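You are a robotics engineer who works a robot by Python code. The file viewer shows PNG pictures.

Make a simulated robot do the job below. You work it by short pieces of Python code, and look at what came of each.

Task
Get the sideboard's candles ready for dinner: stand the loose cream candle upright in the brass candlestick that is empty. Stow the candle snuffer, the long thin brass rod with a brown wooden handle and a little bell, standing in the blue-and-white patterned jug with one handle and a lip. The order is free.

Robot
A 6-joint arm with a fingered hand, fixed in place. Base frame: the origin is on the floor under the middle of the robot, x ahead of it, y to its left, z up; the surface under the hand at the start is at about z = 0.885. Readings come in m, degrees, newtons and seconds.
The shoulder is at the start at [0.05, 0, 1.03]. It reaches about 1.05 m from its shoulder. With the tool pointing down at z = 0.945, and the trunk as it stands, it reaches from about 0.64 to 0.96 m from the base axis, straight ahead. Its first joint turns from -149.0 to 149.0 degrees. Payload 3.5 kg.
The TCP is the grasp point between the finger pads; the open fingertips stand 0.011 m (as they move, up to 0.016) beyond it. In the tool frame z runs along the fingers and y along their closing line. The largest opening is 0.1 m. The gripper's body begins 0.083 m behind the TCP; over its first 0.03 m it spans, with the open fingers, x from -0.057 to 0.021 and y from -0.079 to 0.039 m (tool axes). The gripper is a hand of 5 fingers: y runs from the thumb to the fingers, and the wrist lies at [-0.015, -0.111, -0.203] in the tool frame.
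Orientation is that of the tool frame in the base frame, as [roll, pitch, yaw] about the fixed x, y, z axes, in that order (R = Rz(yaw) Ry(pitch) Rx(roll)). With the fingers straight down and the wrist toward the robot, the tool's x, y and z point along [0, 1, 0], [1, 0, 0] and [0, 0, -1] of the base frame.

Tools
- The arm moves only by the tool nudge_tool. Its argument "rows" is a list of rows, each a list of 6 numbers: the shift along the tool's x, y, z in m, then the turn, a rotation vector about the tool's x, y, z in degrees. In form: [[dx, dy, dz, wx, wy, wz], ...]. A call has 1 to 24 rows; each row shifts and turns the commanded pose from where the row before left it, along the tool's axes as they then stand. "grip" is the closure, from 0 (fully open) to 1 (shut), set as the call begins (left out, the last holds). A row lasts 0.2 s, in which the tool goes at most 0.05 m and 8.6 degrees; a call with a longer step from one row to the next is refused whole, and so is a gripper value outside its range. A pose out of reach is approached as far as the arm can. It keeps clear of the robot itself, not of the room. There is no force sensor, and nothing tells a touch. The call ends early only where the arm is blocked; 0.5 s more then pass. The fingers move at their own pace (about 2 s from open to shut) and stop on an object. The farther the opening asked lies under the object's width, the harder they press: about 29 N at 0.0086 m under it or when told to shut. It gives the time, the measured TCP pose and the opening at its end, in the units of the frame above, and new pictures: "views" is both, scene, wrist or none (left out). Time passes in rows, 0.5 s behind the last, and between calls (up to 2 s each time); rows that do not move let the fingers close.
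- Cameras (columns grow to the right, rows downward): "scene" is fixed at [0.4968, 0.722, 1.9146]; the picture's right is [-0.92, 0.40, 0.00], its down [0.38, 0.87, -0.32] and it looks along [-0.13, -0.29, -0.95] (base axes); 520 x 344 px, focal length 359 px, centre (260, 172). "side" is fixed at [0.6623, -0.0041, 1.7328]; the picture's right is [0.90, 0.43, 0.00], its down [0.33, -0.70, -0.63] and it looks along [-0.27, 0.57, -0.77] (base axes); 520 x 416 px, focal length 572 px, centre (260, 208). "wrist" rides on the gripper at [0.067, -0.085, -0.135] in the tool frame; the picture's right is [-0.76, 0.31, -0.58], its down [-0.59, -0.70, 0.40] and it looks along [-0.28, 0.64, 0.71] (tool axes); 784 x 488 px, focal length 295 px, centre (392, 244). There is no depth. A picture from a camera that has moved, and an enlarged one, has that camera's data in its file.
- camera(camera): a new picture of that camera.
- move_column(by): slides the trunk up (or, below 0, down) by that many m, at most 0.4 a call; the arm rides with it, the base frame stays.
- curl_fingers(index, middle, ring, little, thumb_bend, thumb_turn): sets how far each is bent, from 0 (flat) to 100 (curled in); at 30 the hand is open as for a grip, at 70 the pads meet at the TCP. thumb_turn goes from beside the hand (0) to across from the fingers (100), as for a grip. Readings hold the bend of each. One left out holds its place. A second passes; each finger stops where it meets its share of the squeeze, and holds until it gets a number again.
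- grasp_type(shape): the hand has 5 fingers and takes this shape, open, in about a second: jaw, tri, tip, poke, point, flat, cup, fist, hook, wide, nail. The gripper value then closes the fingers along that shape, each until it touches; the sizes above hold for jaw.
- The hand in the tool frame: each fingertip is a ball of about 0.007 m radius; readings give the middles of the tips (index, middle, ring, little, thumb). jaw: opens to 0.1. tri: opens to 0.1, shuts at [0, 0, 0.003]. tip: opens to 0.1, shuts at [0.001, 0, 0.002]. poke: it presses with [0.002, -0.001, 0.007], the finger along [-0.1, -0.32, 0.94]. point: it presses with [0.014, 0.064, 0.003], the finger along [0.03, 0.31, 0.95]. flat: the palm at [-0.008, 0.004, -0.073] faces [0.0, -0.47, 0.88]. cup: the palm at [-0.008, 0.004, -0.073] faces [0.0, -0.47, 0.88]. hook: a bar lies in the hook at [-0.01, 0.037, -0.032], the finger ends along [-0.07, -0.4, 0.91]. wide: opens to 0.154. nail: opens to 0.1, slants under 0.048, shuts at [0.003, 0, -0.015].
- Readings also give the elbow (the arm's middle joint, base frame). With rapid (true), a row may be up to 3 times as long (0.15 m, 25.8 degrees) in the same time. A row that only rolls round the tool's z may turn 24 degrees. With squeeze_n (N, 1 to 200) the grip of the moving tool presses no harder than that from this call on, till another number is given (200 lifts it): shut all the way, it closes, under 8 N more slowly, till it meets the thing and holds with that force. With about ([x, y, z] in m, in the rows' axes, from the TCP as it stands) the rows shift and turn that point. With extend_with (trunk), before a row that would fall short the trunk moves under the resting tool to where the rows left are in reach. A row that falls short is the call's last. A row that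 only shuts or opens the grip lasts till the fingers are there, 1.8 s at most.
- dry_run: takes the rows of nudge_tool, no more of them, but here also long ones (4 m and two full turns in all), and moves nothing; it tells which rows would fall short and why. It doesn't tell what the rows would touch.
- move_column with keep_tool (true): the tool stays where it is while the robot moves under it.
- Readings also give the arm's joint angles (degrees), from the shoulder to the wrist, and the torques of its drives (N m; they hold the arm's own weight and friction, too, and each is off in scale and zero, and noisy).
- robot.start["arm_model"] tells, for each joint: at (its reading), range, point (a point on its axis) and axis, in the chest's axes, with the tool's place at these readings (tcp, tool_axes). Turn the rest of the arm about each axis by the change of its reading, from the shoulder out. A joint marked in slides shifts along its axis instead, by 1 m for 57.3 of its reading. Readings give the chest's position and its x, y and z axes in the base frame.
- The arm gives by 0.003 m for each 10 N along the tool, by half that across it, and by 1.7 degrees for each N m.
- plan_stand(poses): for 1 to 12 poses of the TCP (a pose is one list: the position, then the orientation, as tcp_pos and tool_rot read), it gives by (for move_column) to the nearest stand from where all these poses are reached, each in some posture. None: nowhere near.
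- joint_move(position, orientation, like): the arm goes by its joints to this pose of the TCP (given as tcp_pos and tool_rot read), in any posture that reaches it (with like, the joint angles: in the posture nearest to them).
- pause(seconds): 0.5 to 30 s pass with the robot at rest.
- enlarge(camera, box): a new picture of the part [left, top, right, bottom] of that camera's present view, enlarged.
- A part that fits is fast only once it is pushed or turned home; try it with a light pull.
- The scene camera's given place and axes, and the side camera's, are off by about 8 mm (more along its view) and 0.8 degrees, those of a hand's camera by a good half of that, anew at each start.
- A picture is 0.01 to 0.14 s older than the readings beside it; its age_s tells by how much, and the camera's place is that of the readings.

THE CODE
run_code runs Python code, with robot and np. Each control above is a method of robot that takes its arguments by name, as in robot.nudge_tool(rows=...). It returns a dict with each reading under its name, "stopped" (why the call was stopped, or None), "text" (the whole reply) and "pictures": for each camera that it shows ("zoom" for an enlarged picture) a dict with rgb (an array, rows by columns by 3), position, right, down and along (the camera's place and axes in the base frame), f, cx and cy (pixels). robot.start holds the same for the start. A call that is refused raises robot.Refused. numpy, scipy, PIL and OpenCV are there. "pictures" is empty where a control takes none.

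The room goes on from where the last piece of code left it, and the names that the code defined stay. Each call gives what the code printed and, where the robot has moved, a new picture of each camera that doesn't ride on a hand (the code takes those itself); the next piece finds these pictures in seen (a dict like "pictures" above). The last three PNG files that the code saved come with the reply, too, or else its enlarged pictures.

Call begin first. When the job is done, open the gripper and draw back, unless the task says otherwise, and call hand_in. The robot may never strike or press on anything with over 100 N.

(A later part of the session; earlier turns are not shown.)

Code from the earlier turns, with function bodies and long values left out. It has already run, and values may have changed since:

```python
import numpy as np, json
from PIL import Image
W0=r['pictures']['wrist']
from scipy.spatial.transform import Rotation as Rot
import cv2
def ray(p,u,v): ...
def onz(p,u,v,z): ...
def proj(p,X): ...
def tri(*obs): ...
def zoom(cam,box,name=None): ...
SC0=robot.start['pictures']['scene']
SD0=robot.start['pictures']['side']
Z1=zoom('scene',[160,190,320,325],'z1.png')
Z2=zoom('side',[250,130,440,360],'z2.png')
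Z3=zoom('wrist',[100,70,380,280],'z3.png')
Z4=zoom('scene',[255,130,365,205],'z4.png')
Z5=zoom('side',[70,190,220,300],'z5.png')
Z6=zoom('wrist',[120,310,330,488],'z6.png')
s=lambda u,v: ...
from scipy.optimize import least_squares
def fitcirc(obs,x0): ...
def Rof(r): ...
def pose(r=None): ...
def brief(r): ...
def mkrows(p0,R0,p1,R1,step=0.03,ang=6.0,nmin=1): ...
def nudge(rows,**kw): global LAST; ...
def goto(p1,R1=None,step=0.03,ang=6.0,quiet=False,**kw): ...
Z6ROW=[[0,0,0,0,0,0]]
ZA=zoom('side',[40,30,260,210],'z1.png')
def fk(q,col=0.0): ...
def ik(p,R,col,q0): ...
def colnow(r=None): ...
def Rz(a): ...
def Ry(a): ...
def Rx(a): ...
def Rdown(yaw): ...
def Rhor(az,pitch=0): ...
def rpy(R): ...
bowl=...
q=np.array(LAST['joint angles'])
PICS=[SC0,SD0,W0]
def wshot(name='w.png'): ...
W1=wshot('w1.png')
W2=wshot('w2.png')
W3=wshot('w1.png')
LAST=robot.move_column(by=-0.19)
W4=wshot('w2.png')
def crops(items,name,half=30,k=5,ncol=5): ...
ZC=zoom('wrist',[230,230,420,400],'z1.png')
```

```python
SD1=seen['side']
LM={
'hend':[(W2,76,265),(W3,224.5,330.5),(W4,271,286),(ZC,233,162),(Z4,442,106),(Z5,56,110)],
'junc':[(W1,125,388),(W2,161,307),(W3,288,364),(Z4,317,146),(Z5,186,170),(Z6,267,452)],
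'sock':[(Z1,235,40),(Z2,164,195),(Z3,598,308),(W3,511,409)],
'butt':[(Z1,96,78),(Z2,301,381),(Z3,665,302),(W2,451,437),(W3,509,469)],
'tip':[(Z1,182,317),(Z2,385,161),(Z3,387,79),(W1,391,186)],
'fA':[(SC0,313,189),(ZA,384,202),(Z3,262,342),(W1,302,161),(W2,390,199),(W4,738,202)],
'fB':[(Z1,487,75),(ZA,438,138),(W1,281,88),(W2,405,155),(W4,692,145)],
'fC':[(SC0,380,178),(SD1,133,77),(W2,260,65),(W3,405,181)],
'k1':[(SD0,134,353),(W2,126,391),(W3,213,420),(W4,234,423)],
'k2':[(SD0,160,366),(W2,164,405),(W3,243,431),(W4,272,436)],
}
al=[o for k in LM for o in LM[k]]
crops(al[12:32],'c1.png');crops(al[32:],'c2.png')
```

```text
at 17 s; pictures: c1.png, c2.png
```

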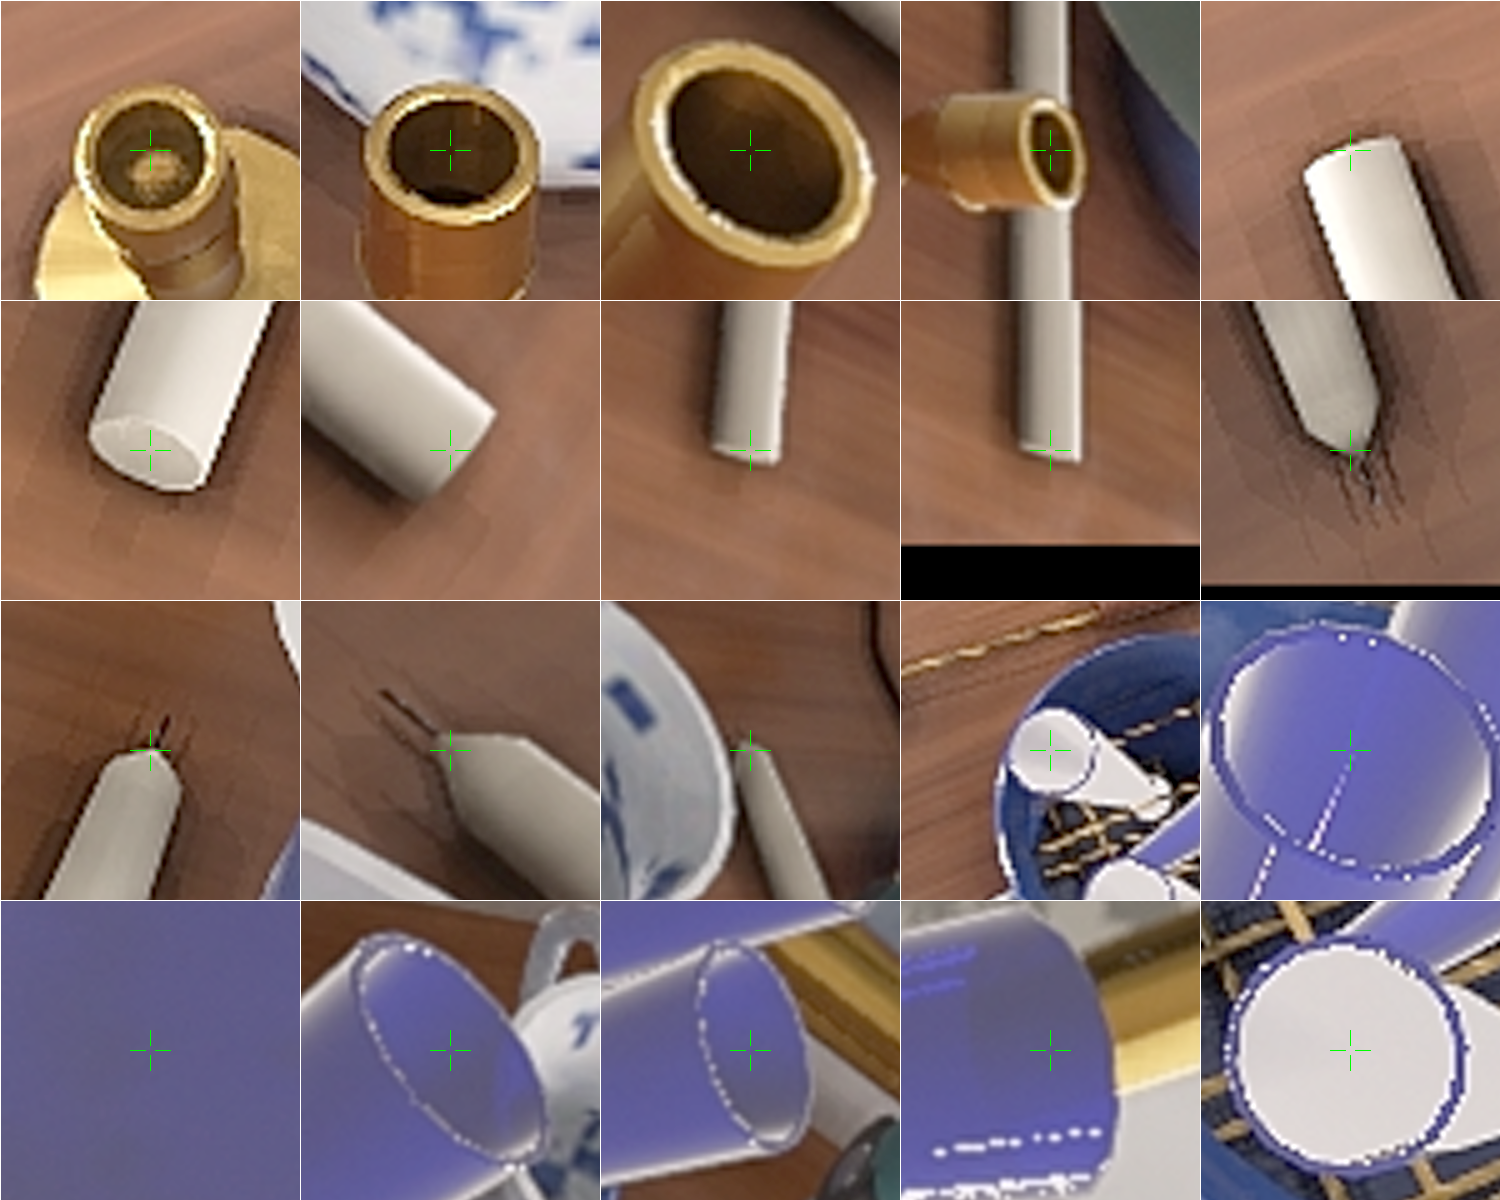

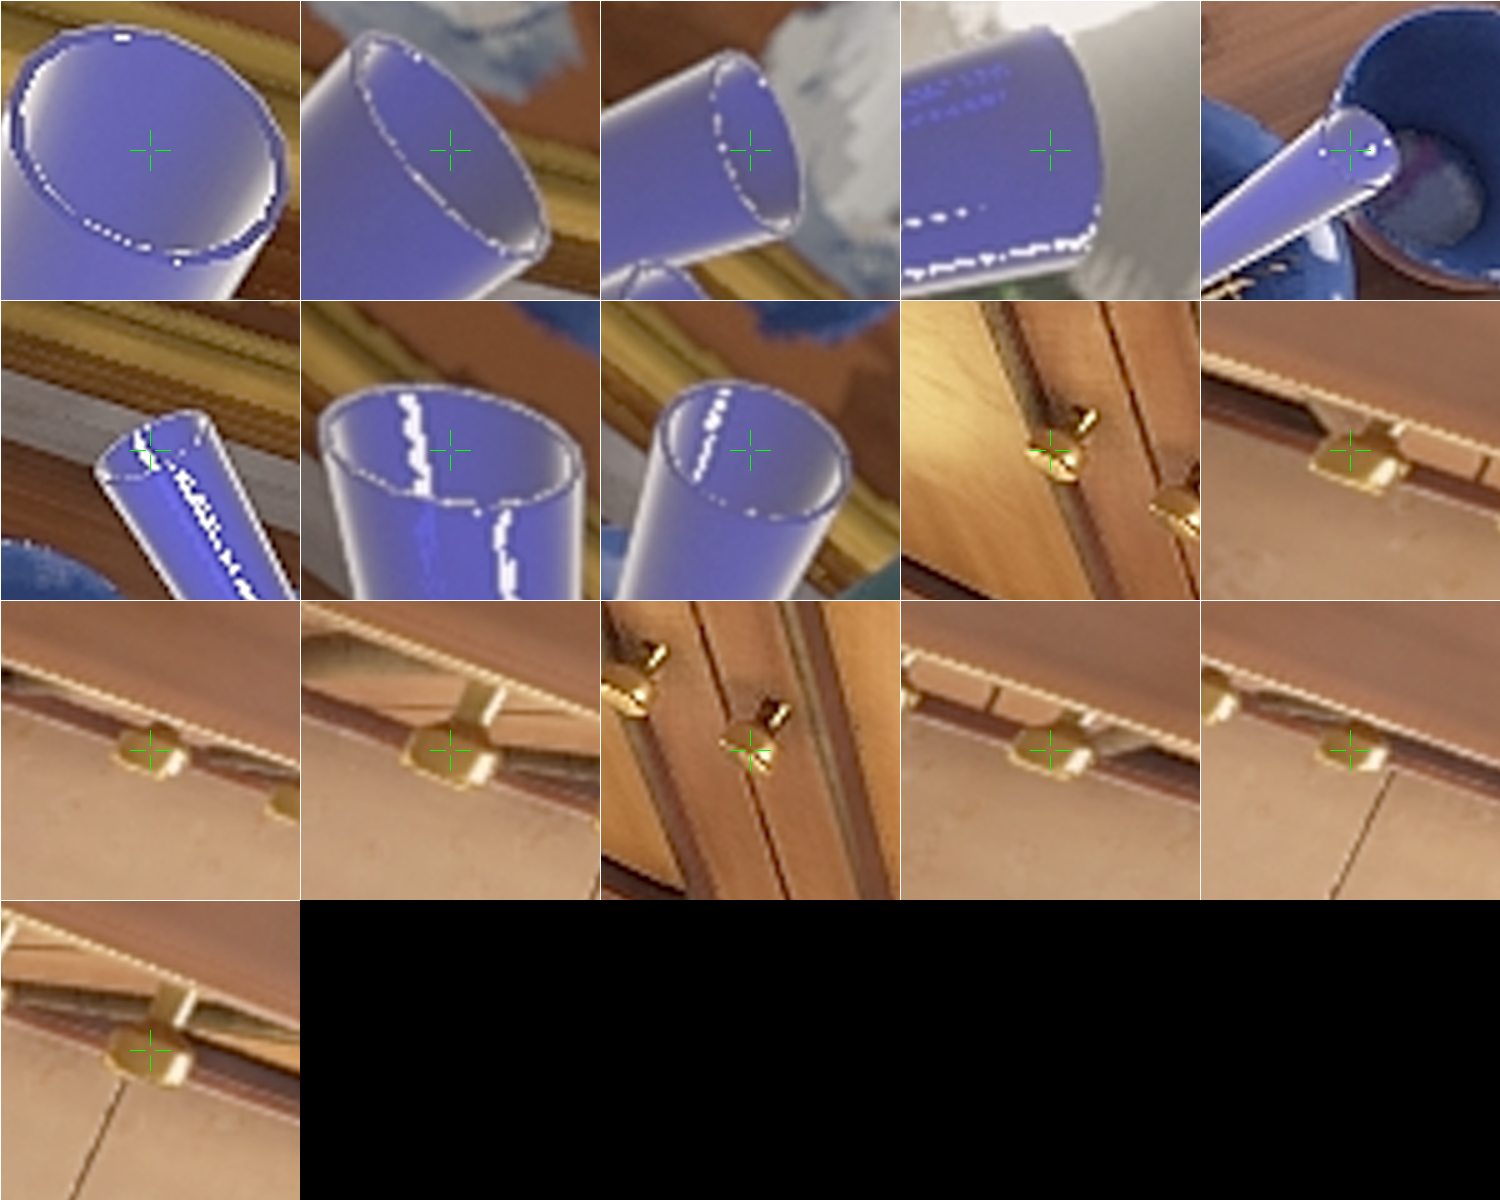

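```python
LM={
'hend':[(W2,76,265),(W3,224.5,330.5),(W4,271,286),(ZC,233,162),(Z4,442,106),(Z5,56,110)],
'junc':[(W1,125,388),(W2,161,307),(W3,288,364),(Z4,317.5,146),(Z5,186,170),(Z6,267,452)],
'sock':[(Z1,235,41),(Z2,164.5,195.5),(Z3,598.7,309),(W3,511.7,409.6)],
'butt':[(Z1,96.4,79.5),(Z2,300.7,381.6),(Z3,665,302),(W2,450.3,437.5),(W3,509,469)],
'tip':[(Z1,182,317.5),(Z2,385,161),(Z3,385.5,77.5),(W1,390,184.5)],
'fA':[(SC0,313.4,189.3),(ZA,384.5,201.7),(Z3,262,342),(W1,302,160.8),(W2,390.8,198.3),(W4,737,201)],
'fB':[(Z1,486.4,76),(ZA,438,137),(W1,281.5,87),(W2,406.3,153.6),(W4,691,143.5)],
'fC':[(SC0,381,178),(SD1,133.4,76.4),(W2,260.3,64.4),(W3,405.7,181.3)],
'k1':[(SD0,135,354),(W2,127.5,393),(W3,213.4,420.5),(W4,234,424.5)],
'k2':[(SD0,159.8,366),(W2,164.5,405.5),(W3,243.3,431),(W4,272,437)],
'lip':[(Z1,294,89),(Z3,460,279)],
}
def kind(p):
    pos=np.array(p['position'])
    if np.allclose(pos,SC0['position'],atol=2e-3): return 0
    if np.allclose(pos,SD0['position'],atol=2e-3): return 1
    return 2
def corr(p,c,extra=None):
    C=np.stack([p['right'],p['down'],p['along']],1)
    u,_,vt=np.linalg.svd(C);C=u@vt
    c=np.array(c)+(0 if extra is None else extra)
    C2=C@Rot.from_rotvec(c[3:]).as_matrix()
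    q=dict(p);q['position']=np.array(p['position'])+C@c[:3];q['right'],q['down'],q['along']=C2.T
    return q
def key(p): return tuple(np.round(np.r_[p['position'],p['along']],4))
def runBA(LM,extra_res=None):
    names=list(LM);X0=np.array([tri(*LM[k])[0] for k in names])
    ks=sorted({key(p) for k in names for p,_,_ in LM[k] if kind(p)==2})
    n=len(ks)
    def res(x):
        cal=x[:18].reshape(3,6);ex=x[18:18+6*n].reshape(n,6);X=x[18+6*n:].reshape(-1,3);r=[]
        cache={}
        for k,Xk in zip(names,X):
            for p,u,v in LM[k]:
                if id(p) not in cache:
                    kd=kind(p);cache[id(p)]=corr(p,cal[kd],ex[ks.index(key(p))] if kd==2 else None)
                r+=list((proj(cache[id(p)],Xk)-[u,v])/0.8)
        r+=list(cal[0]/[.006,.006,.01,.01,.01,.01])+list(cal[1]/[.006,.006,.01,.01,.01,.01])+list(cal[2]/[.003,.003,.005,.006,.006,.006])
        r+=list((ex/[.0006,.0006,.0006,.002,.002,.002]).ravel())
        if extra_res: r+=extra_res(cal,dict(zip(names,X)))
        return np.array(r)
    sol=least_squares(res,np.r_[np.zeros(18+6*n),X0.ravel()],loss='soft_l1',x_scale=0.01)
    cov=np.linalg.inv(sol.jac.T@sol.jac);sd=np.sqrt(np.diag(cov))
    x=sol.x;print('rms',np.sqrt((sol.fun**2).mean()),'max',np.abs(sol.fun).max())
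    X=dict(zip(names,x[18+6*n:].reshape(-1,3)))
    for i,k in enumerate(names): print(k,X[k],sd[18+6*n+3*i:][:3])
    print(x[:18].reshape(3,6))
    return x[:18].reshape(3,6),X
CAL,XL=runBA(LM)
def cc(p): return corr(p,CAL[kind(p)])
for i in (0,1): print('finger',proj(cc(ZC),pose()[0]+pose()[1]@np.array(LAST['fingertips'][i])),proj(ZC,pose()[0]+pose()[1]@np.array(LAST['fingertips'][i])))
```

```text
rms 0.6532016226206605 max 3.241435627034442
hend [0.0882 0.4539 0.887 ] [0.0014 0.0014 0.0049]
junc [0.1778 0.4476 0.8922] [0.0013 0.0012 0.0049]
sock [0.4864 0.4908 1.0074] [0.0017 0.0016 0.0045]
butt [0.6456 0.4397 0.8869] [0.0025 0.0022 0.0052]
tip [0.6457 0.7118 0.8869] [0.003  0.003  0.0053]
fA [0.3008 0.5618 1.1291] [0.0012 0.0012 0.004 ]
fB [0.3014 0.6382 1.1278] [0.0015 0.0017 0.004 ]
fC [0.1464 0.5996 1.129 ] [0.0016 0.002  0.0041]
k1 [0.1821 0.3729 0.5397] [0.0019 0.0018 0.008 ]
k2 [0.2469 0.3728 0.5394] [0.0019 0.0018 0.0078]
lip [0.451  0.5577 0.9979] [0.0019 0.0017 0.0047]
[[-0.0015  0.0003  0.0052  0.0026 -0.0058 -0.0008]
 [ 0.0003  0.0047  0.001  -0.003   0.003  -0.0007]
 [ 0.0019  0.0006 -0.0018 -0.0011  0.0131  0.002 ]]
finger [569.5703  80.9245] [589.1513  85.0625]
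finger [625.1982 124.8386] [644.9956 129.4744]
at 17 s; pictures: none, as the robot has not moved
```

```python
ax=XL['hend']-XL['junc'];ax/=np.linalg.norm(ax);print(ax)
def Rfromx(x,z=(0,0,-1)):
    x=np.array(x,float);x/=np.linalg.norm(x);z=np.array(z,float);z=z-x*(z@x);z/=np.linalg.norm(z)
    return np.stack([x,np.cross(z,x),z],1)
RS=Rfromx(ax);print(rpy(RS))
PS=XL['hend']+(XL['junc']-XL['hend'])*0.57;print(PS)
q=np.array(LAST['joint angles'])
print(ik(PS,RS,-0.272,q).round(1),ik(PS+[0,0,0.04],RS,-0.272,q).round(1))
goto([PS[0],PS[1],1.012],RS)
LAST=robot.move_column(by=-0.082);brief(LAST)
W5=wshot('w1.png')
ZD=zoom('wrist',[270,230,460,400],'z1.png')
ZE=zoom('side',[40,160,220,300],'z2.png')
```

```text
[-0.9959  0.0697 -0.0571]
[180.       3.2746 175.9969]
[0.1393 0.4503 0.89  ]
[-76.  133.8   0.    0.2   3.5 -96.8  -9.6] [ -76.   137.     0.     1.8    3.5 -100.    -9.4]
t 18.0 pos [0.14, 0.4519, 1.012] rot [179.9, 3.4, 176.0] open 0.0431 q [-75.5, 137.0, 0.0, 1.8, 3.8, -100.0, -9.7] trunk [-0.335, 0.375] stopped None
t 19.5 pos [0.1389, 0.4508, 0.9303] rot [179.9, 3.4, 176.0] open 0.0431 q [-75.6, 137.1, 0.0, 1.9, 3.8, -100.0, -9.6] trunk [-0.253, 0.457] stopped None
at 19 s; pictures: scene, side, w1.png, z1.png, z2.png
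```

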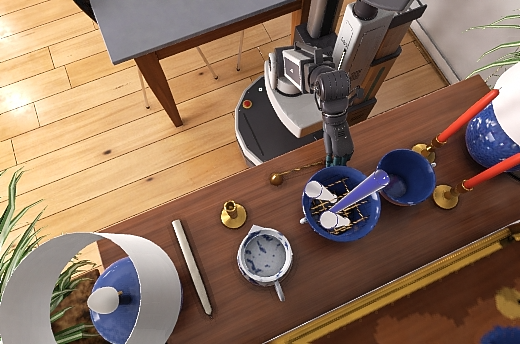

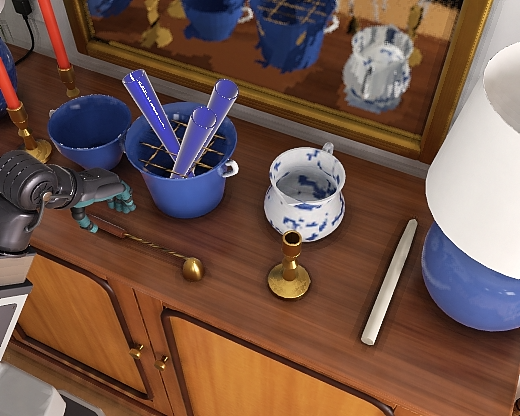

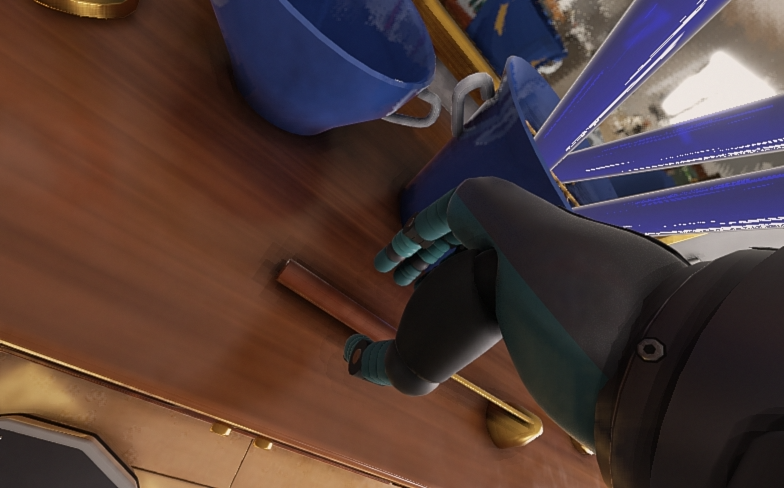

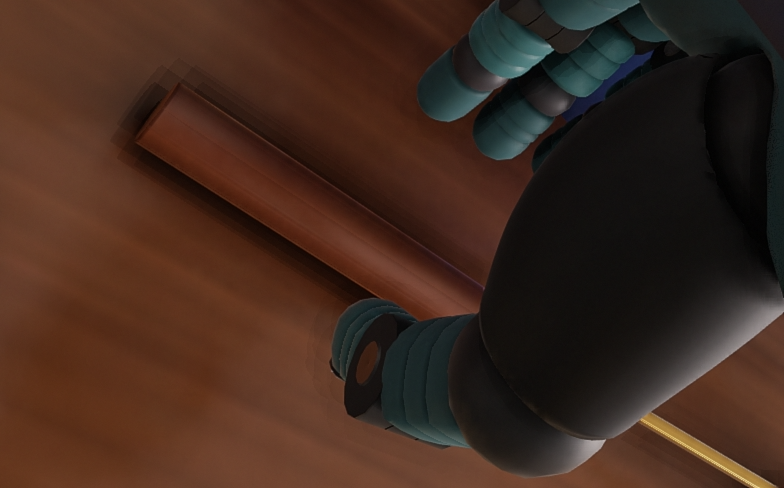

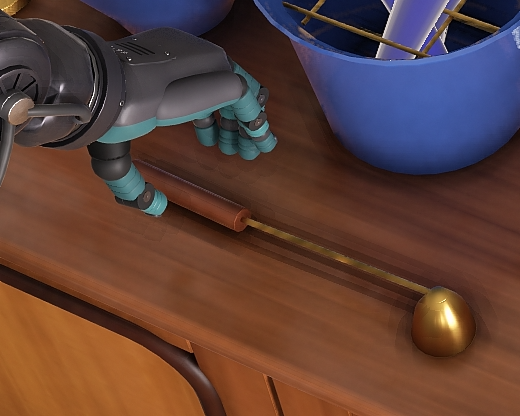

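```python
LM['hend'].append((ZD,159,115));LM['junc'].append((ZE,243,220))
def tips(r=None):
    r=r or LAST;p,R=pose(r);return p+np.array(r['fingertips'])@R.T
T=tips()
print(proj(cc(ZE),T));print(proj(cc(ZD),T)); print(proj(cc(ZD),XL['hend']))
KN=[(ZE,T[0],206,136),(ZE,T[1],228,145),(ZE,T[2],248,149),(ZE,T[3],266,144),(ZE,T[4],156,205),(ZD,T[0],447,91),(ZD,T[1],503,130)]
def exres(cal,X):
    r=[]
    for p,P,u,v in KN: r+=list((proj(corr(p,cal[kind(p)]),P)-[u,v])/(p['f']*0.0015/np.linalg.norm(P-p['position'])))
    return r
CAL,XL=runBA(LM,exres)
```

```text
[[204.9754 126.9284]
 [226.7844 136.958 ]
 [245.2384 140.2884]
 [261.7715 135.0715]
 [150.7309 194.8181]]
[[459.5301  78.897 ]
 [514.6217 122.6531]
 [575.3201 151.4768]
 [658.9578 168.7971]
 [385.867  333.8956]]
[157.4096 115.2982]
rms 0.6485640524459027 max 2.8602747861703817
hend [0.0878 0.454  0.8946] [0.0009 0.001  0.0017]
junc [0.1774 0.4479 0.8997] [0.0009 0.0009 0.0017]
sock [0.4853 0.491  1.0142] [0.0013 0.0014 0.0018]
butt [0.6439 0.44   0.894 ] [0.0019 0.002  0.0025]
tip [0.6439 0.7113 0.8941] [0.0023 0.0026 0.0027]
fA [0.3003 0.5618 1.1358] [0.0009 0.001  0.0013]
fB [0.3008 0.6381 1.1345] [0.0011 0.0013 0.0013]
fC [0.146  0.5995 1.1358] [0.0012 0.0017 0.0016]
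k1 [0.1812 0.3736 0.5486] [0.0015 0.0014 0.005 ]
k2 [0.2457 0.3735 0.5481] [0.0016 0.0015 0.005 ]
lip [0.45   0.5577 1.0049] [0.0015 0.0015 0.0022]
[[-0.0013 -0.0008  0.001   0.0038 -0.005  -0.0012]
 [ 0.0008  0.0016 -0.0019 -0.0013  0.0015 -0.0002]
 [ 0.0054 -0.002  -0.0063 -0.0007  0.013   0.0024]]
at 19 s; pictures: none, as the robot has not moved
```

```python
PS=XL['hend']+(XL['junc']-XL['hend'])*0.57;print(PS)
goto([PS[0],PS[1],0.906],RS,step=0.008)
print(LAST['joint torques'])
for i in range(4):
    p,R=pose()
    r=nudge([[*(R.T@np.array([0,0,-0.0022])),0,0,0]])
    print(r['tcp_pos'],r['tool_rot'],r['joint torques'],tips()[:,2])
ZD2=zoom('wrist',[270,230,460,400],'z1.png')
ZE2=zoom('side',[40,160,220,300],'z2.png')
```

```text
[0.1389 0.4505 0.8975]
t 20.6 pos [0.1383, 0.4503, 0.9055] rot [179.9, 3.4, 176.0] open 0.0431 q [-75.6, 135.2, 0.0, 0.8, 3.7, -98.1, -9.7] trunk [-0.253, 0.457] stopped None
[1.03, 11.85, -0.09, 29.31, 0.05, 0.79, -0.06]
[0.1391, 0.451, 0.9022] [179.9, 3.4, 176.0] [1.89, 12.02, -0.01, 28.09, 0.13, 0.78, -0.1] [0.8978 0.8982 0.9035 0.9163 0.8985]
[0.1399, 0.4502, 0.9007] [179.9, 3.4, 176.0] [0.9, 11.28, -0.05, 28.13, 0.05, 0.87, -0.07] [0.8963 0.8967 0.902  0.9148 0.897 ]
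[0.1391, 0.4517, 0.8977] [179.9, 3.4, 176.0] [1.4, 11.67, -0.05, 28.61, 0.09, 0.82, -0.07] [0.8933 0.8937 0.899  0.9118 0.894 ]
[0.1408, 0.4493, 0.8974] [180.0, 3.3, 175.9] [1.35, 9.74, -0.05, 25.16, 0.01, 0.47, -0.1] [0.893  0.8934 0.8986 0.9113 0.8938]
at 23 s; pictures: scene, side, z1.png, z2.png
```

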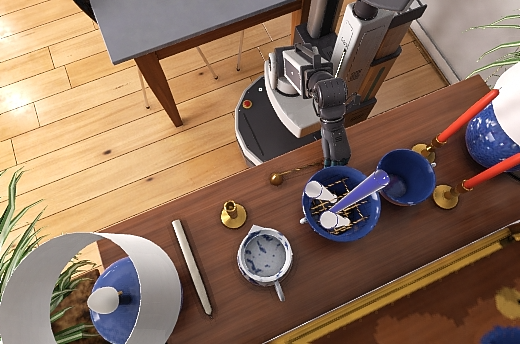

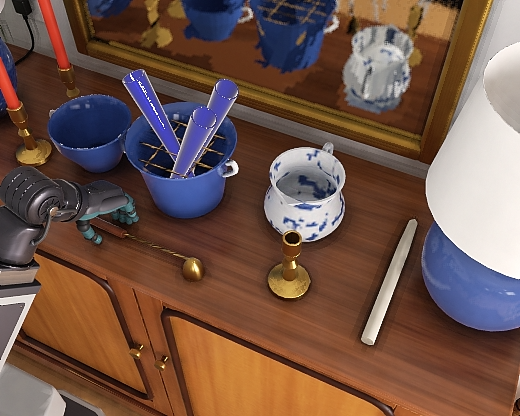

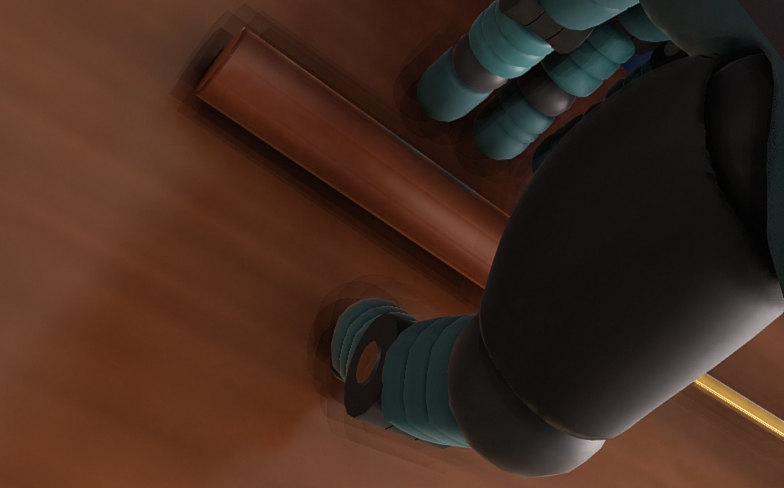

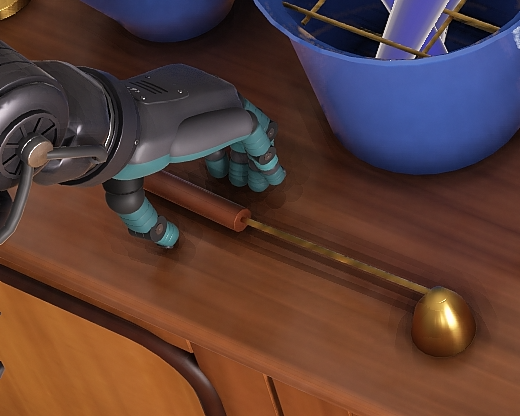

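```python
p,R=pose()
r=nudge([[*(R.T@np.array([0,0,0.002])),0,0,0]]);brief(r);print(r['joint torques'])
r=nudge(Z6ROW*3,grip=0.75,squeeze_n=25);brief(r)
r=nudge(Z6ROW*5,grip=1.0);brief(r);print(r['bend'],r['fingertips'],r['joint torques'])
ZD3=zoom('wrist',[270,230,460,400],'z1.png')
ZE3=zoom('side',[40,160,220,300],'z2.png')
```

```text
t 23.2 pos [0.1401, 0.4513, 0.8974] rot [-179.9, 3.3, 175.9] open 0.0433 q [-75.5, 134.5, 0.0, 0.6, 3.8, -97.5, -9.8] trunk [-0.253, 0.457] stopped None
[1.17, 11.84, -0.01, 28.24, 0.08, 0.86, -0.06]
t 24.6 pos [0.14, 0.4512, 0.8975] rot [180.0, 3.4, 175.9] open 0.0246 q [-75.5, 134.5, 0.0, 0.5, 3.8, -97.5, -9.8] trunk [-0.253, 0.457] stopped None
t 26.2 pos [0.14, 0.4512, 0.8973] rot [-180.0, 3.3, 176.0] open 0.0107 q [-75.5, 134.5, 0.0, 0.5, 3.8, -97.4, -9.8] trunk [-0.253, 0.457] stopped None
[64.0, 66.0, 69.0, 69.0, 65.0, 100.0] [[0.0065, 0.014, 0.0047], [-0.0119, 0.0116, 0.0038], [-0.0282, 0.0101, 0.0], [-0.0425, 0.0097, -0.0116], [0.0022, -0.0115, 0.0014]] [1.39, 12.04, 0.01, 29.19, 0.04, 0.83, -0.06]
at 26 s; pictures: scene, side, z1.png, z2.png
```

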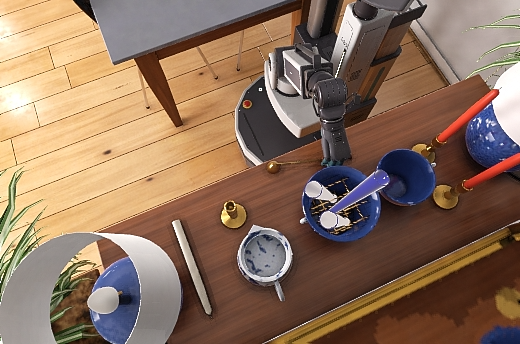

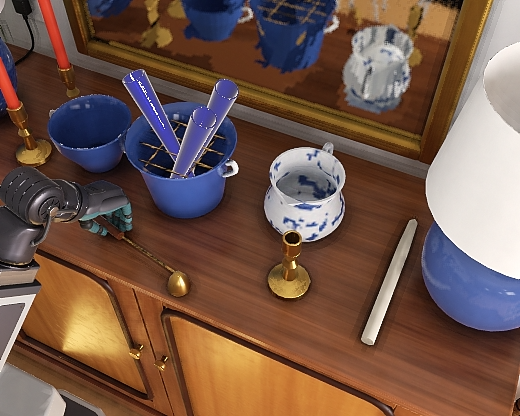

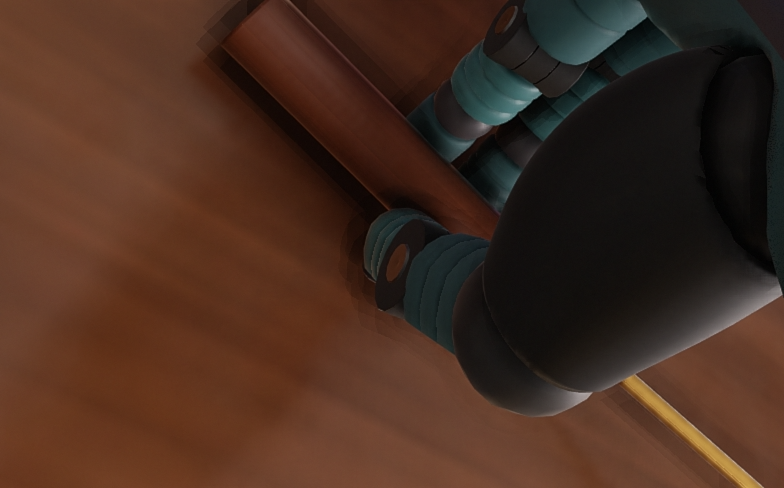

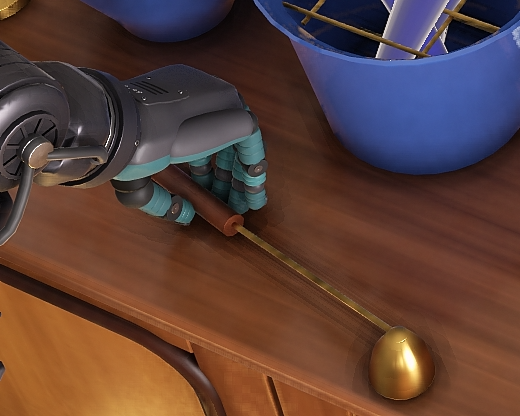

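```python
p,R=pose()
r=goto(p+[0,0,0.03],R,step=0.006);print(r['bend'],r['fingertips'],r['joint torques'])
ZD4=zoom('wrist',[270,230,460,400],'z1.png')
ZE4=zoom('side',[40,160,220,300],'z2.png')
W6=wshot('w1.png')
```

```text
t 28.0 pos [0.1408, 0.4504, 0.9284] rot [-180.0, 3.3, 176.0] open 0.0025 q [-75.4, 137.0, 0.0, 1.8, 3.8, -99.9, -9.7] trunk [-0.253, 0.457] stopped None
[69.0, 72.0, 72.0, 72.0, 73.0, 100.0] [[0.0038, 0.0082, 0.002], [-0.0098, 0.0028, 0.0021], [-0.0275, 0.0053, -0.0012], [-0.0425, 0.0049, -0.012], [0.0003, 0.0017, -0.0024]] [0.99, 12.36, -0.12, 29.95, 0.03, 0.79, -0.04]
at 28 s; pictures: scene, side, z1.png, z2.png, w1.png
```

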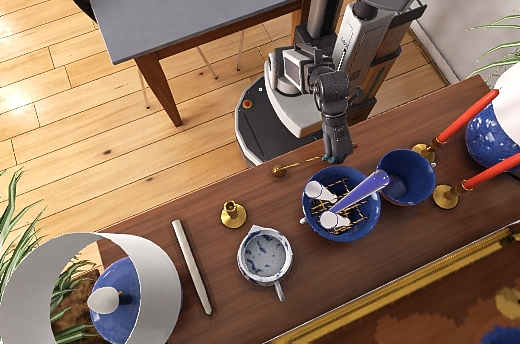

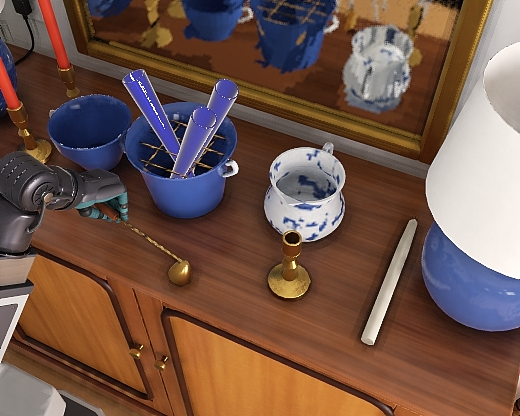

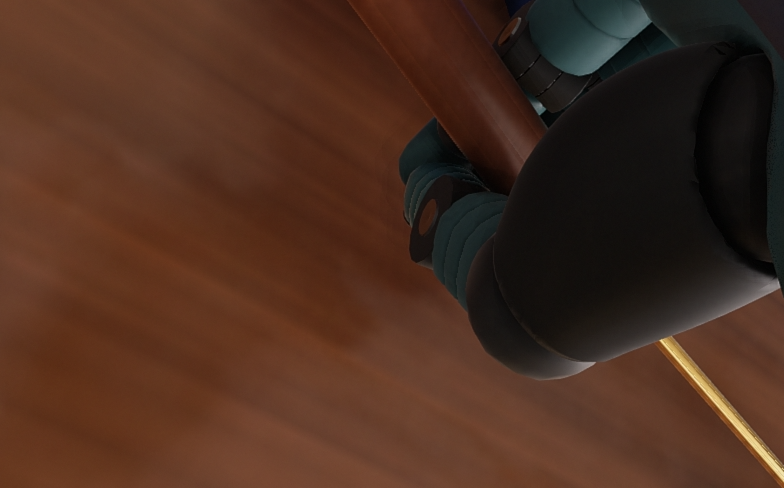

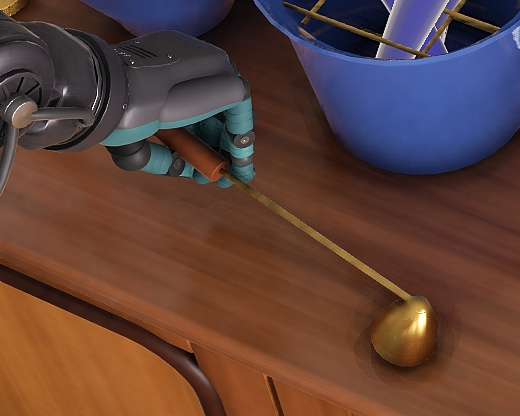

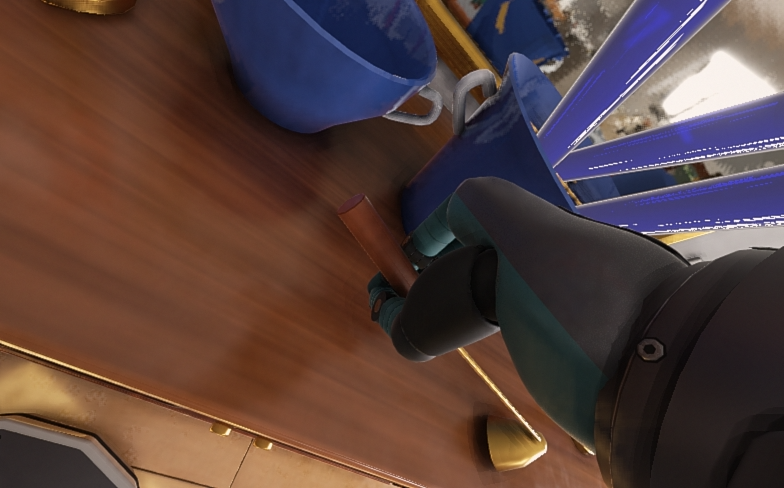

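```python
p,R=pose()
r=goto([0.140,0.451,0.8995],RS,step=0.006)
for g in [0.92,0.85,0.78,0.7,0.55]:
    r=nudge(Z6ROW*2,grip=g);print(g,r['opening'],r['bend'],r['joint torques'])
ZD5=zoom('wrist',[270,230,460,400],'z1.png')
ZE5=zoom('side',[40,160,220,300],'z2.png')
ZF5=zoom('scene',[255,120,365,195],'z3.png')
```

```text
t 29.5 pos [0.1394, 0.4508, 0.8998] rot [-180.0, 3.4, 176.1] open 0.0019 q [-75.7, 134.6, 0.0, 0.6, 3.7, -97.5, -9.7] trunk [-0.253, 0.457] stopped None
0.92 0.008 [66.0, 71.0, 71.0, 70.0, 74.0, 100.0] [1.28, 11.94, -0.03, 28.57, 0.08, 0.84, -0.07]
0.85 0.0146 [63.0, 64.0, 64.0, 64.0, 64.0, 100.0] [1.19, 11.48, -0.01, 28.06, 0.07, 0.76, -0.05]
0.78 0.0189 [60.0, 61.0, 61.0, 62.0, 62.0, 100.0] [1.44, 11.62, -0.01, 28.28, 0.09, 0.79, -0.05]
0.7 0.0264 [57.0, 58.0, 58.0, 59.0, 59.0, 100.0] [1.18, 11.59, -0.02, 28.24, 0.07, 0.8, -0.05]
0.55 0.0383 [52.0, 52.0, 52.0, 52.0, 53.0, 100.0] [1.2, 11.63, -0.07, 27.91, 0.08, 0.8, -0.06]
at 40 s; pictures: scene, side, z1.png, z2.png, z3.png
```

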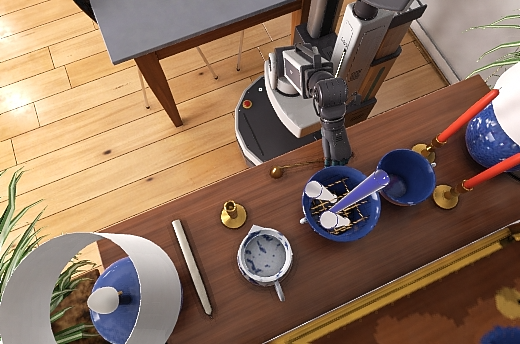

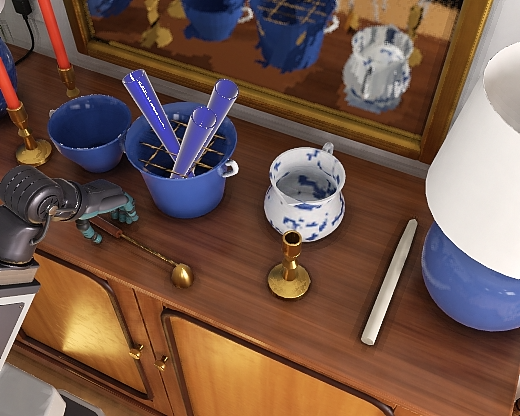

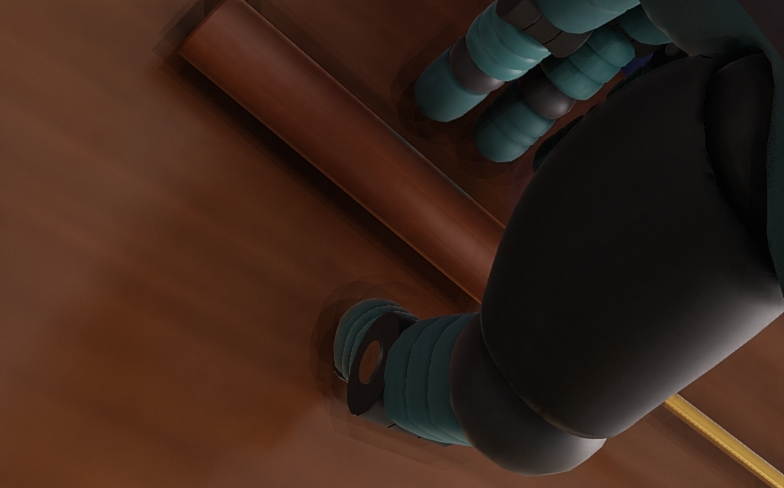

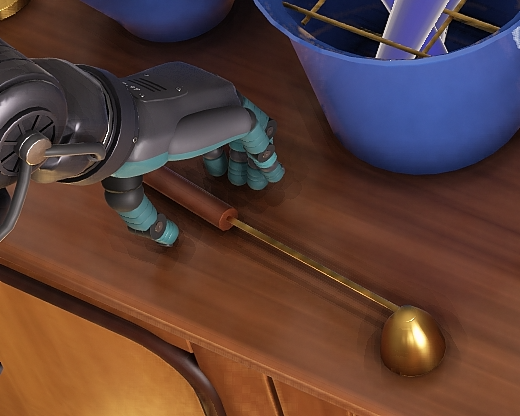

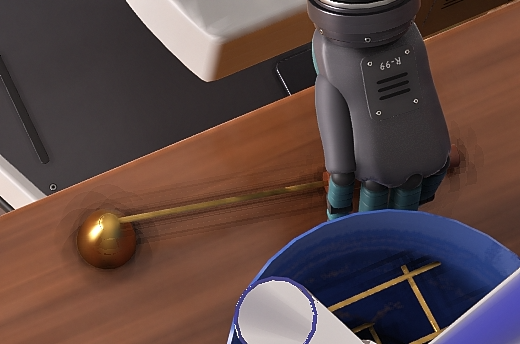

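```python
def tric(*obs): return tri(*[(cc(p),u,v) for p,u,v in obs])
print('old belltop',tric((Z4,108,206),(Z5,421,258),(Z6,528,88),(W1,283,346),(W2,283,362),(W3,384,410),(W4,497,411),(W5,538,424)))
print('old hend',tric((ZD2,222,62),*LM['hend']))
def plane(p,a,b):
    o,d1=ray(cc(p),*a);_,d2=ray(cc(p),*b);n=np.cross(d1,d2);n/=np.linalg.norm(n);return n,n@o
def line_from(planes):
    N=np.array([n for n,_ in planes]);c=np.array([c for _,c in planes])
    d=np.linalg.svd(N)[2][-1]
    P=np.linalg.lstsq(np.vstack([N,d]),np.r_[c,0],rcond=None)[0]
    return P,d,N@P-c
def atx(L,x): P,d,_=L; return P+d*(x-P[0])/d[0]
Lo=line_from([plane(Z4,(318,146),(122,204)),plane(Z5,(190,171),(408,256)),plane(Z6,(268,450),(520,100)),plane(ZD2,(222,62),(784,432))])
print(Lo,[atx(Lo,x) for x in (0.088,0.14,0.178,0.32)])
Ln=line_from([plane(ZF5,(322,184),(122,218)),plane(ZE5,(233,220),(397,309)),plane(ZD5,(211,20),(784,483))])
print(Ln,[atx(Ln,x) for x in (0.088,0.14,0.178,0.32)])
print(tric((ZE5,406,313),(ZF5,108,219)))
# diameter
n1,c1=plane(ZD2,(246,28),(505,212));n2,c2=plane(ZD2,(197,96),(480,288));P=atx(Lo,0.12);print(n1@P-c1,n2@P-c2)
for z in (0.8946,): print(onz(cc(ZD5),211,20,z))
print(onz(cc(ZE5),231,218,0.902))
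crops([(ZD5,211,20),(ZD5,775,478),(ZE5,233,220),(ZE5,397,309),(ZF5,322,184),(ZF5,122,218),(ZD2,222,62),(ZD2,775,426),(Z5,408,256),(Z4,122,204)],'c.png')
```

```text
old belltop (array([0.3245, 0.4391, 0.9234]), [0.0021, 0.0008, 0.0016, 0.0012, 0.0027, 0.0003, 0.0013, 0.0012])
old hend (array([0.0877, 0.4537, 0.8954]), [0.001, 0.0027, 0.0014, 0.0013, 0.0009, 0.0006, 0.0008, 0.0004])
(array([-0.0787,  0.4667,  0.8671]), array([ 0.9893, -0.0702,  0.1277]), array([ 0.0001, -0.0044,  0.0002,  0.0042])) [array([0.088 , 0.4548, 0.8886]), array([0.14  , 0.4511, 0.8953]), array([0.178 , 0.4484, 0.9002]), array([0.32  , 0.4384, 0.9185])]
(array([-0.0283,  0.4827,  0.8752]), array([-0.9738,  0.1842, -0.1333]), array([ 0.0007, -0.0039,  0.0035])) [array([0.088 , 0.4607, 0.8911]), array([0.14  , 0.4509, 0.8982]), array([0.178 , 0.4437, 0.9034]), array([0.32  , 0.4168, 0.9228])]
(array([0.3166, 0.4177, 0.926 ]), [0.0003, 0.0003])
0.008509199226541142 -0.00761651556522569
[0.0824 0.4613 0.8946]
[0.1715 0.4448 0.902 ]
at 40 s; pictures: c.png
```

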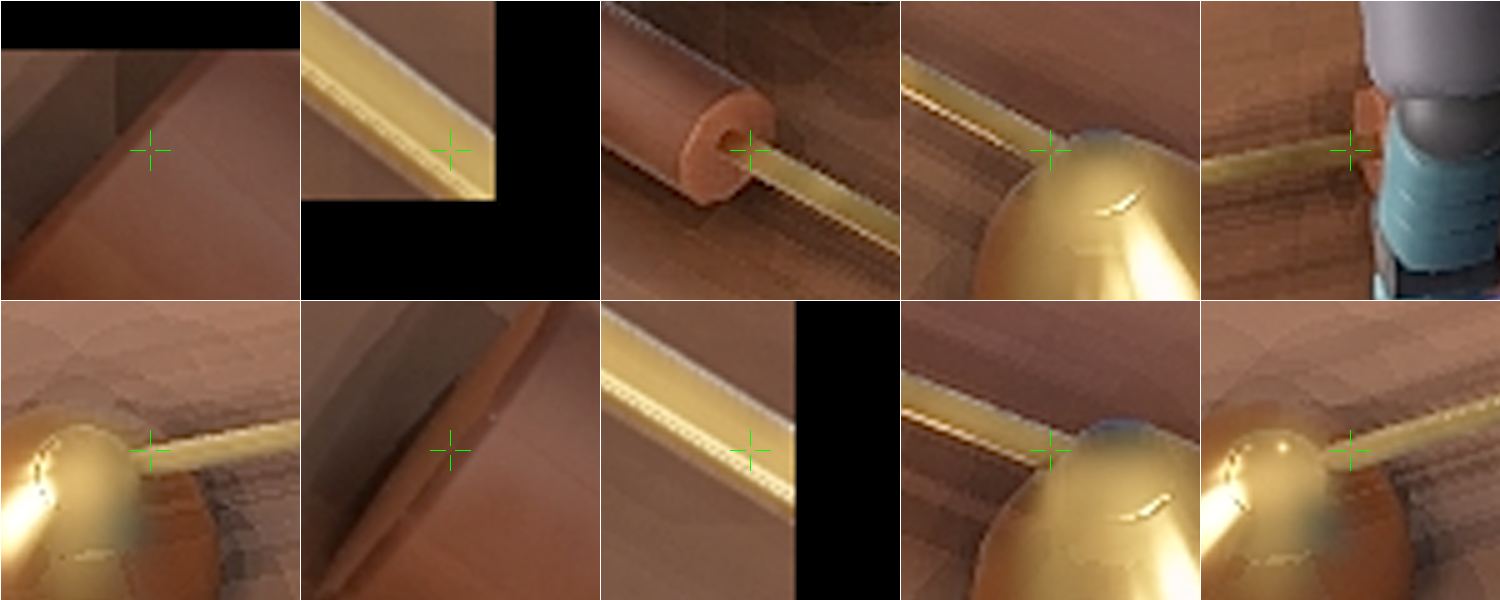

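```python
HE=np.array([0.0824,0.4613,0.8946]);dS=np.array([0.9745,-0.1843,0.125]);dS/=np.linalg.norm(dS)
RS2=Rfromx(-dS);PS2=HE+dS*0.054-RS2[:,2]*0.0032
print(PS2,rpy(RS2),ik(PS2,RS2,colnow(),LAST['joint angles']).round(1))
goto(PS2+[0,0,0.004],RS2,step=0.005,ang=2)
goto(PS2,RS2,step=0.005)
r=nudge(Z6ROW*2,grip=0.78);print(r['opening'],r['bend'])
ZD6=zoom('wrist',[270,230,460,400],'z0.png')
r=nudge(Z6ROW*4,grip=0.90,squeeze_n=200);brief(r);print(r['bend'],r['fingertips'])
ZD7=zoom('wrist',[270,230,460,400],'z1.png')
ZE7=zoom('side',[40,160,220,300],'z2.png')
```

```text
[0.1346 0.4514 0.9045] [180.       7.1835 169.2906] [-81.2 135.1   0.    0.7  -6.9 -98.   -3.8]
t 43.5 pos [0.1338, 0.4507, 0.909] rot [-179.8, 6.6, 168.9] open 0.0383 q [-80.7, 135.6, 0.0, 0.9, -6.4, -98.5, -3.4] trunk [-0.253, 0.457] stopped None
t 44.2 pos [0.136, 0.4522, 0.9024] rot [179.8, 7.2, 169.4] open 0.0383 q [-80.7, 135.1, 0.0, 0.7, -6.6, -97.6, -4.2] trunk [-0.253, 0.457] stopped None
0.023 [61.0, 61.0, 61.0, 61.0, 61.0, 100.0]
t 47.5 pos [0.1369, 0.4534, 0.906] rot [179.8, 7.3, 169.2] open 0.0107 q [-80.7, 135.2, 0.0, 0.8, -6.7, -97.7, -4.1] trunk [-0.253, 0.457] stopped None
[67.0, 66.0, 70.0, 69.0, 65.0, 100.0] [[0.0055, 0.0116, 0.0032], [-0.0115, 0.0114, 0.0042], [-0.0283, 0.0067, 0.0005], [-0.0431, 0.0101, -0.0111], [-0.0001, -0.0121, 0.0023]]
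at 47 s; pictures: scene, side, z0.png, z1.png, z2.png
```

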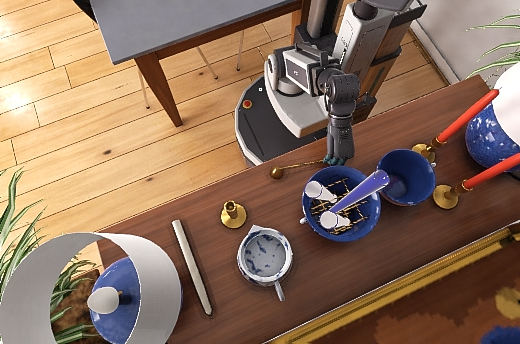

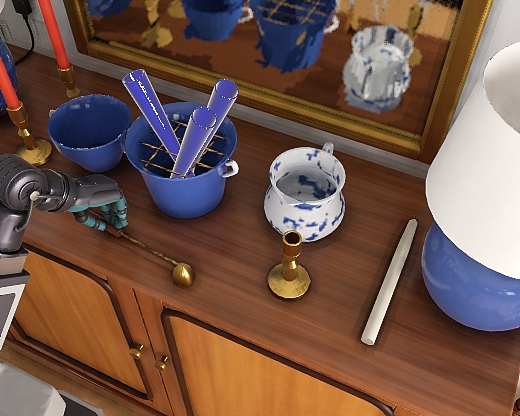

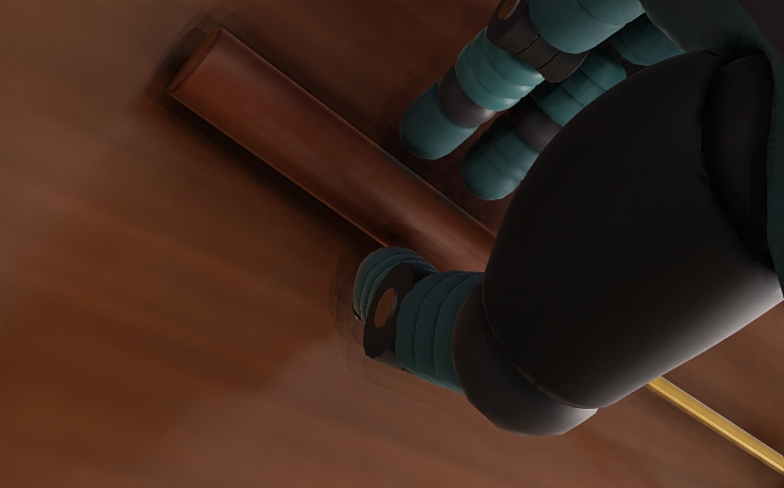

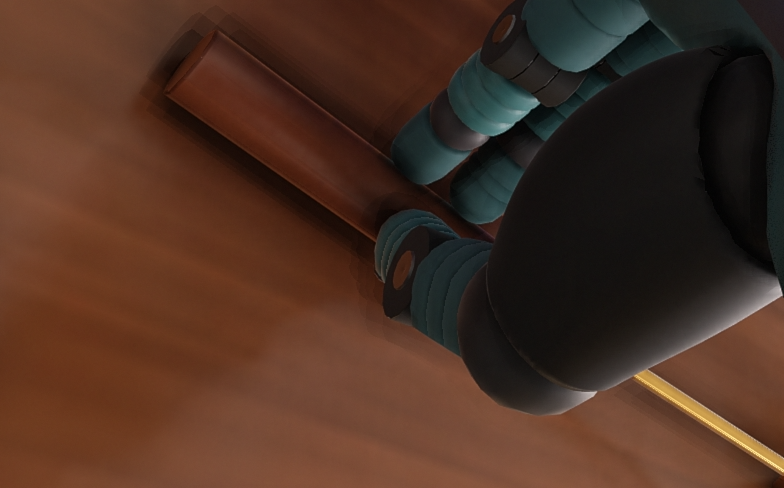

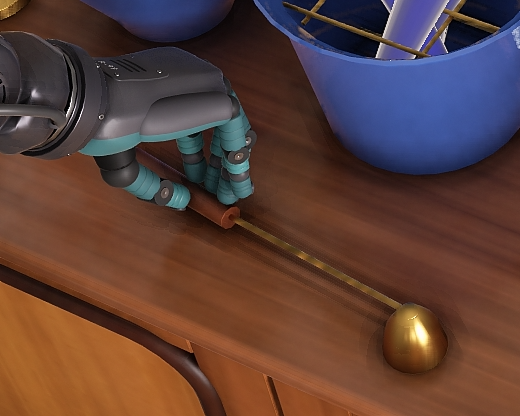

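```python
def edgefit(p,a,b,hw=6,n=40,sign=0,show=None):
    g=cv2.GaussianBlur(p['rgb'].astype(np.float32),(0,0),0.8)
    a=np.array(a,float);b=np.array(b,float);d=(b-a)/np.linalg.norm(b-a);nv=np.array([-d[1],d[0]])
    ts=np.linspace(0,1,n);off=np.arange(-hw,hw+.01,0.25)
    P=a+(b-a)*ts[:,None,None]+nv*off[None,:,None]
    S=cv2.remap(g,P[...,0].astype(np.float32),P[...,1].astype(np.float32),cv2.INTER_LINEAR)
    G=np.gradient(S,axis=1)
    G=np.linalg.norm(G,axis=2) if sign==0 else sign*G.sum(2)
    o=off[G.argmax(1)]
    s_=least_squares(lambda x:x[0]+x[1]*ts-o,[np.median(o),0],loss='soft_l1',f_scale=0.3)
    return a+nv*s_.x[0],b+nv*(s_.x[0]+s_.x[1])
def draw(p,segs,name=None,k=2):
    im=cv2.resize(np.clip((p['rgb']/255.)**0.6*255,0,255).astype(np.uint8),None,fx=k,fy=k,interpolation=cv2.INTER_CUBIC)
    for a,b in segs:
        for t in np.linspace(0,1,10):
            c=(np.array(a)*(1-t)+np.array(b)*t+0.5)*k-0.5
            cv2.circle(im,(int(round(c[0])),int(round(c[1]))),1,(0,255,0),-1)
    if name: Image.fromarray(im).save(name)
    return im
E={}
E['ZC']=(ZC,[edgefit(ZC,(255,140),(500,288)),edgefit(ZC,(225,187),(445,314))])
E['ZD']=(ZD,[edgefit(ZD,(190,89),(475,282)),edgefit(ZD,(145,149),(370,291))])
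E['ZD2']=(ZD2,[edgefit(ZD2,(255,33),(500,209)),edgefit(ZD2,(205,102),(475,284))])
E['ZD7']=(ZD7,[edgefit(ZD7,(228,35),(385,155)),edgefit(ZD7,(175,102),(365,234))])
ims=[draw(p,sg)[:700,250:1100] for p,sg in E.values()]
Image.fromarray(np.vstack([np.hstack(ims[:2]),np.hstack(ims[2:])])).save('c.png')
def cylfit(items,x0,xs=(0.09,0.14),r=None):
    def res(x):
        A=np.array([xs[0],x[0],x[1]]);B=np.array([xs[1],x[2],x[3]]);d=(B-A)/np.linalg.norm(B-A);out=[]
        for p,sg in items:
            for a,b in sg:
                for uv in (a,b):
                    o,dd=ray(cc(p),*uv);nn=np.cross(dd,d);nn/=np.linalg.norm(nn)
                    out.append(abs(nn@(A-o))-(r or x[4]))
        return np.array(out)*1000
    s_=least_squares(res,x0);return s_.x,s_.fun.round(2)
print(cylfit([E['ZC'],E['ZD'],E['ZD2']],[0.454,0.894,0.45,0.9,0.008]))
for k in E: print(k,cylfit([E[k]],[0.454,0.894,0.45,0.9,0.008] if k!='ZD7' else [0.46,0.894,0.451,0.9,0.008],r=0.008))
print(tips())
```

```text
(array([0.4582, 0.8863, 0.4547, 0.889 , 0.0082]), array([-0.11, -0.12, -0.18, -0.15, -0.02,  0.06,  0.07,  0.04,  0.1 ,  0.09,  0.08,  0.14]))
ZC (array([0.4575, 0.8881, 0.4539, 0.891 , 0.008 ]), array([0., 0., 0., 0.]))
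ZD (array([0.4556, 0.8914, 0.452 , 0.8943, 0.008 ]), array([-0., -0., -0., -0.]))
ZD2 (array([0.4549, 0.8917, 0.4512, 0.8946, 0.008 ]), array([-0., -0., -0., -0.]))
ZD7 (array([0.4639, 0.8925, 0.4547, 0.8955, 0.008 ]), array([-0.,  0., -0.,  0.]))
[[0.1341 0.4658 0.9022]
 [0.1508 0.4624 0.9033]
 [0.1658 0.4547 0.9091]
 [0.1794 0.4555 0.9225]
 [0.135  0.4414 0.9037]]
at 47 s; pictures: c.png
```

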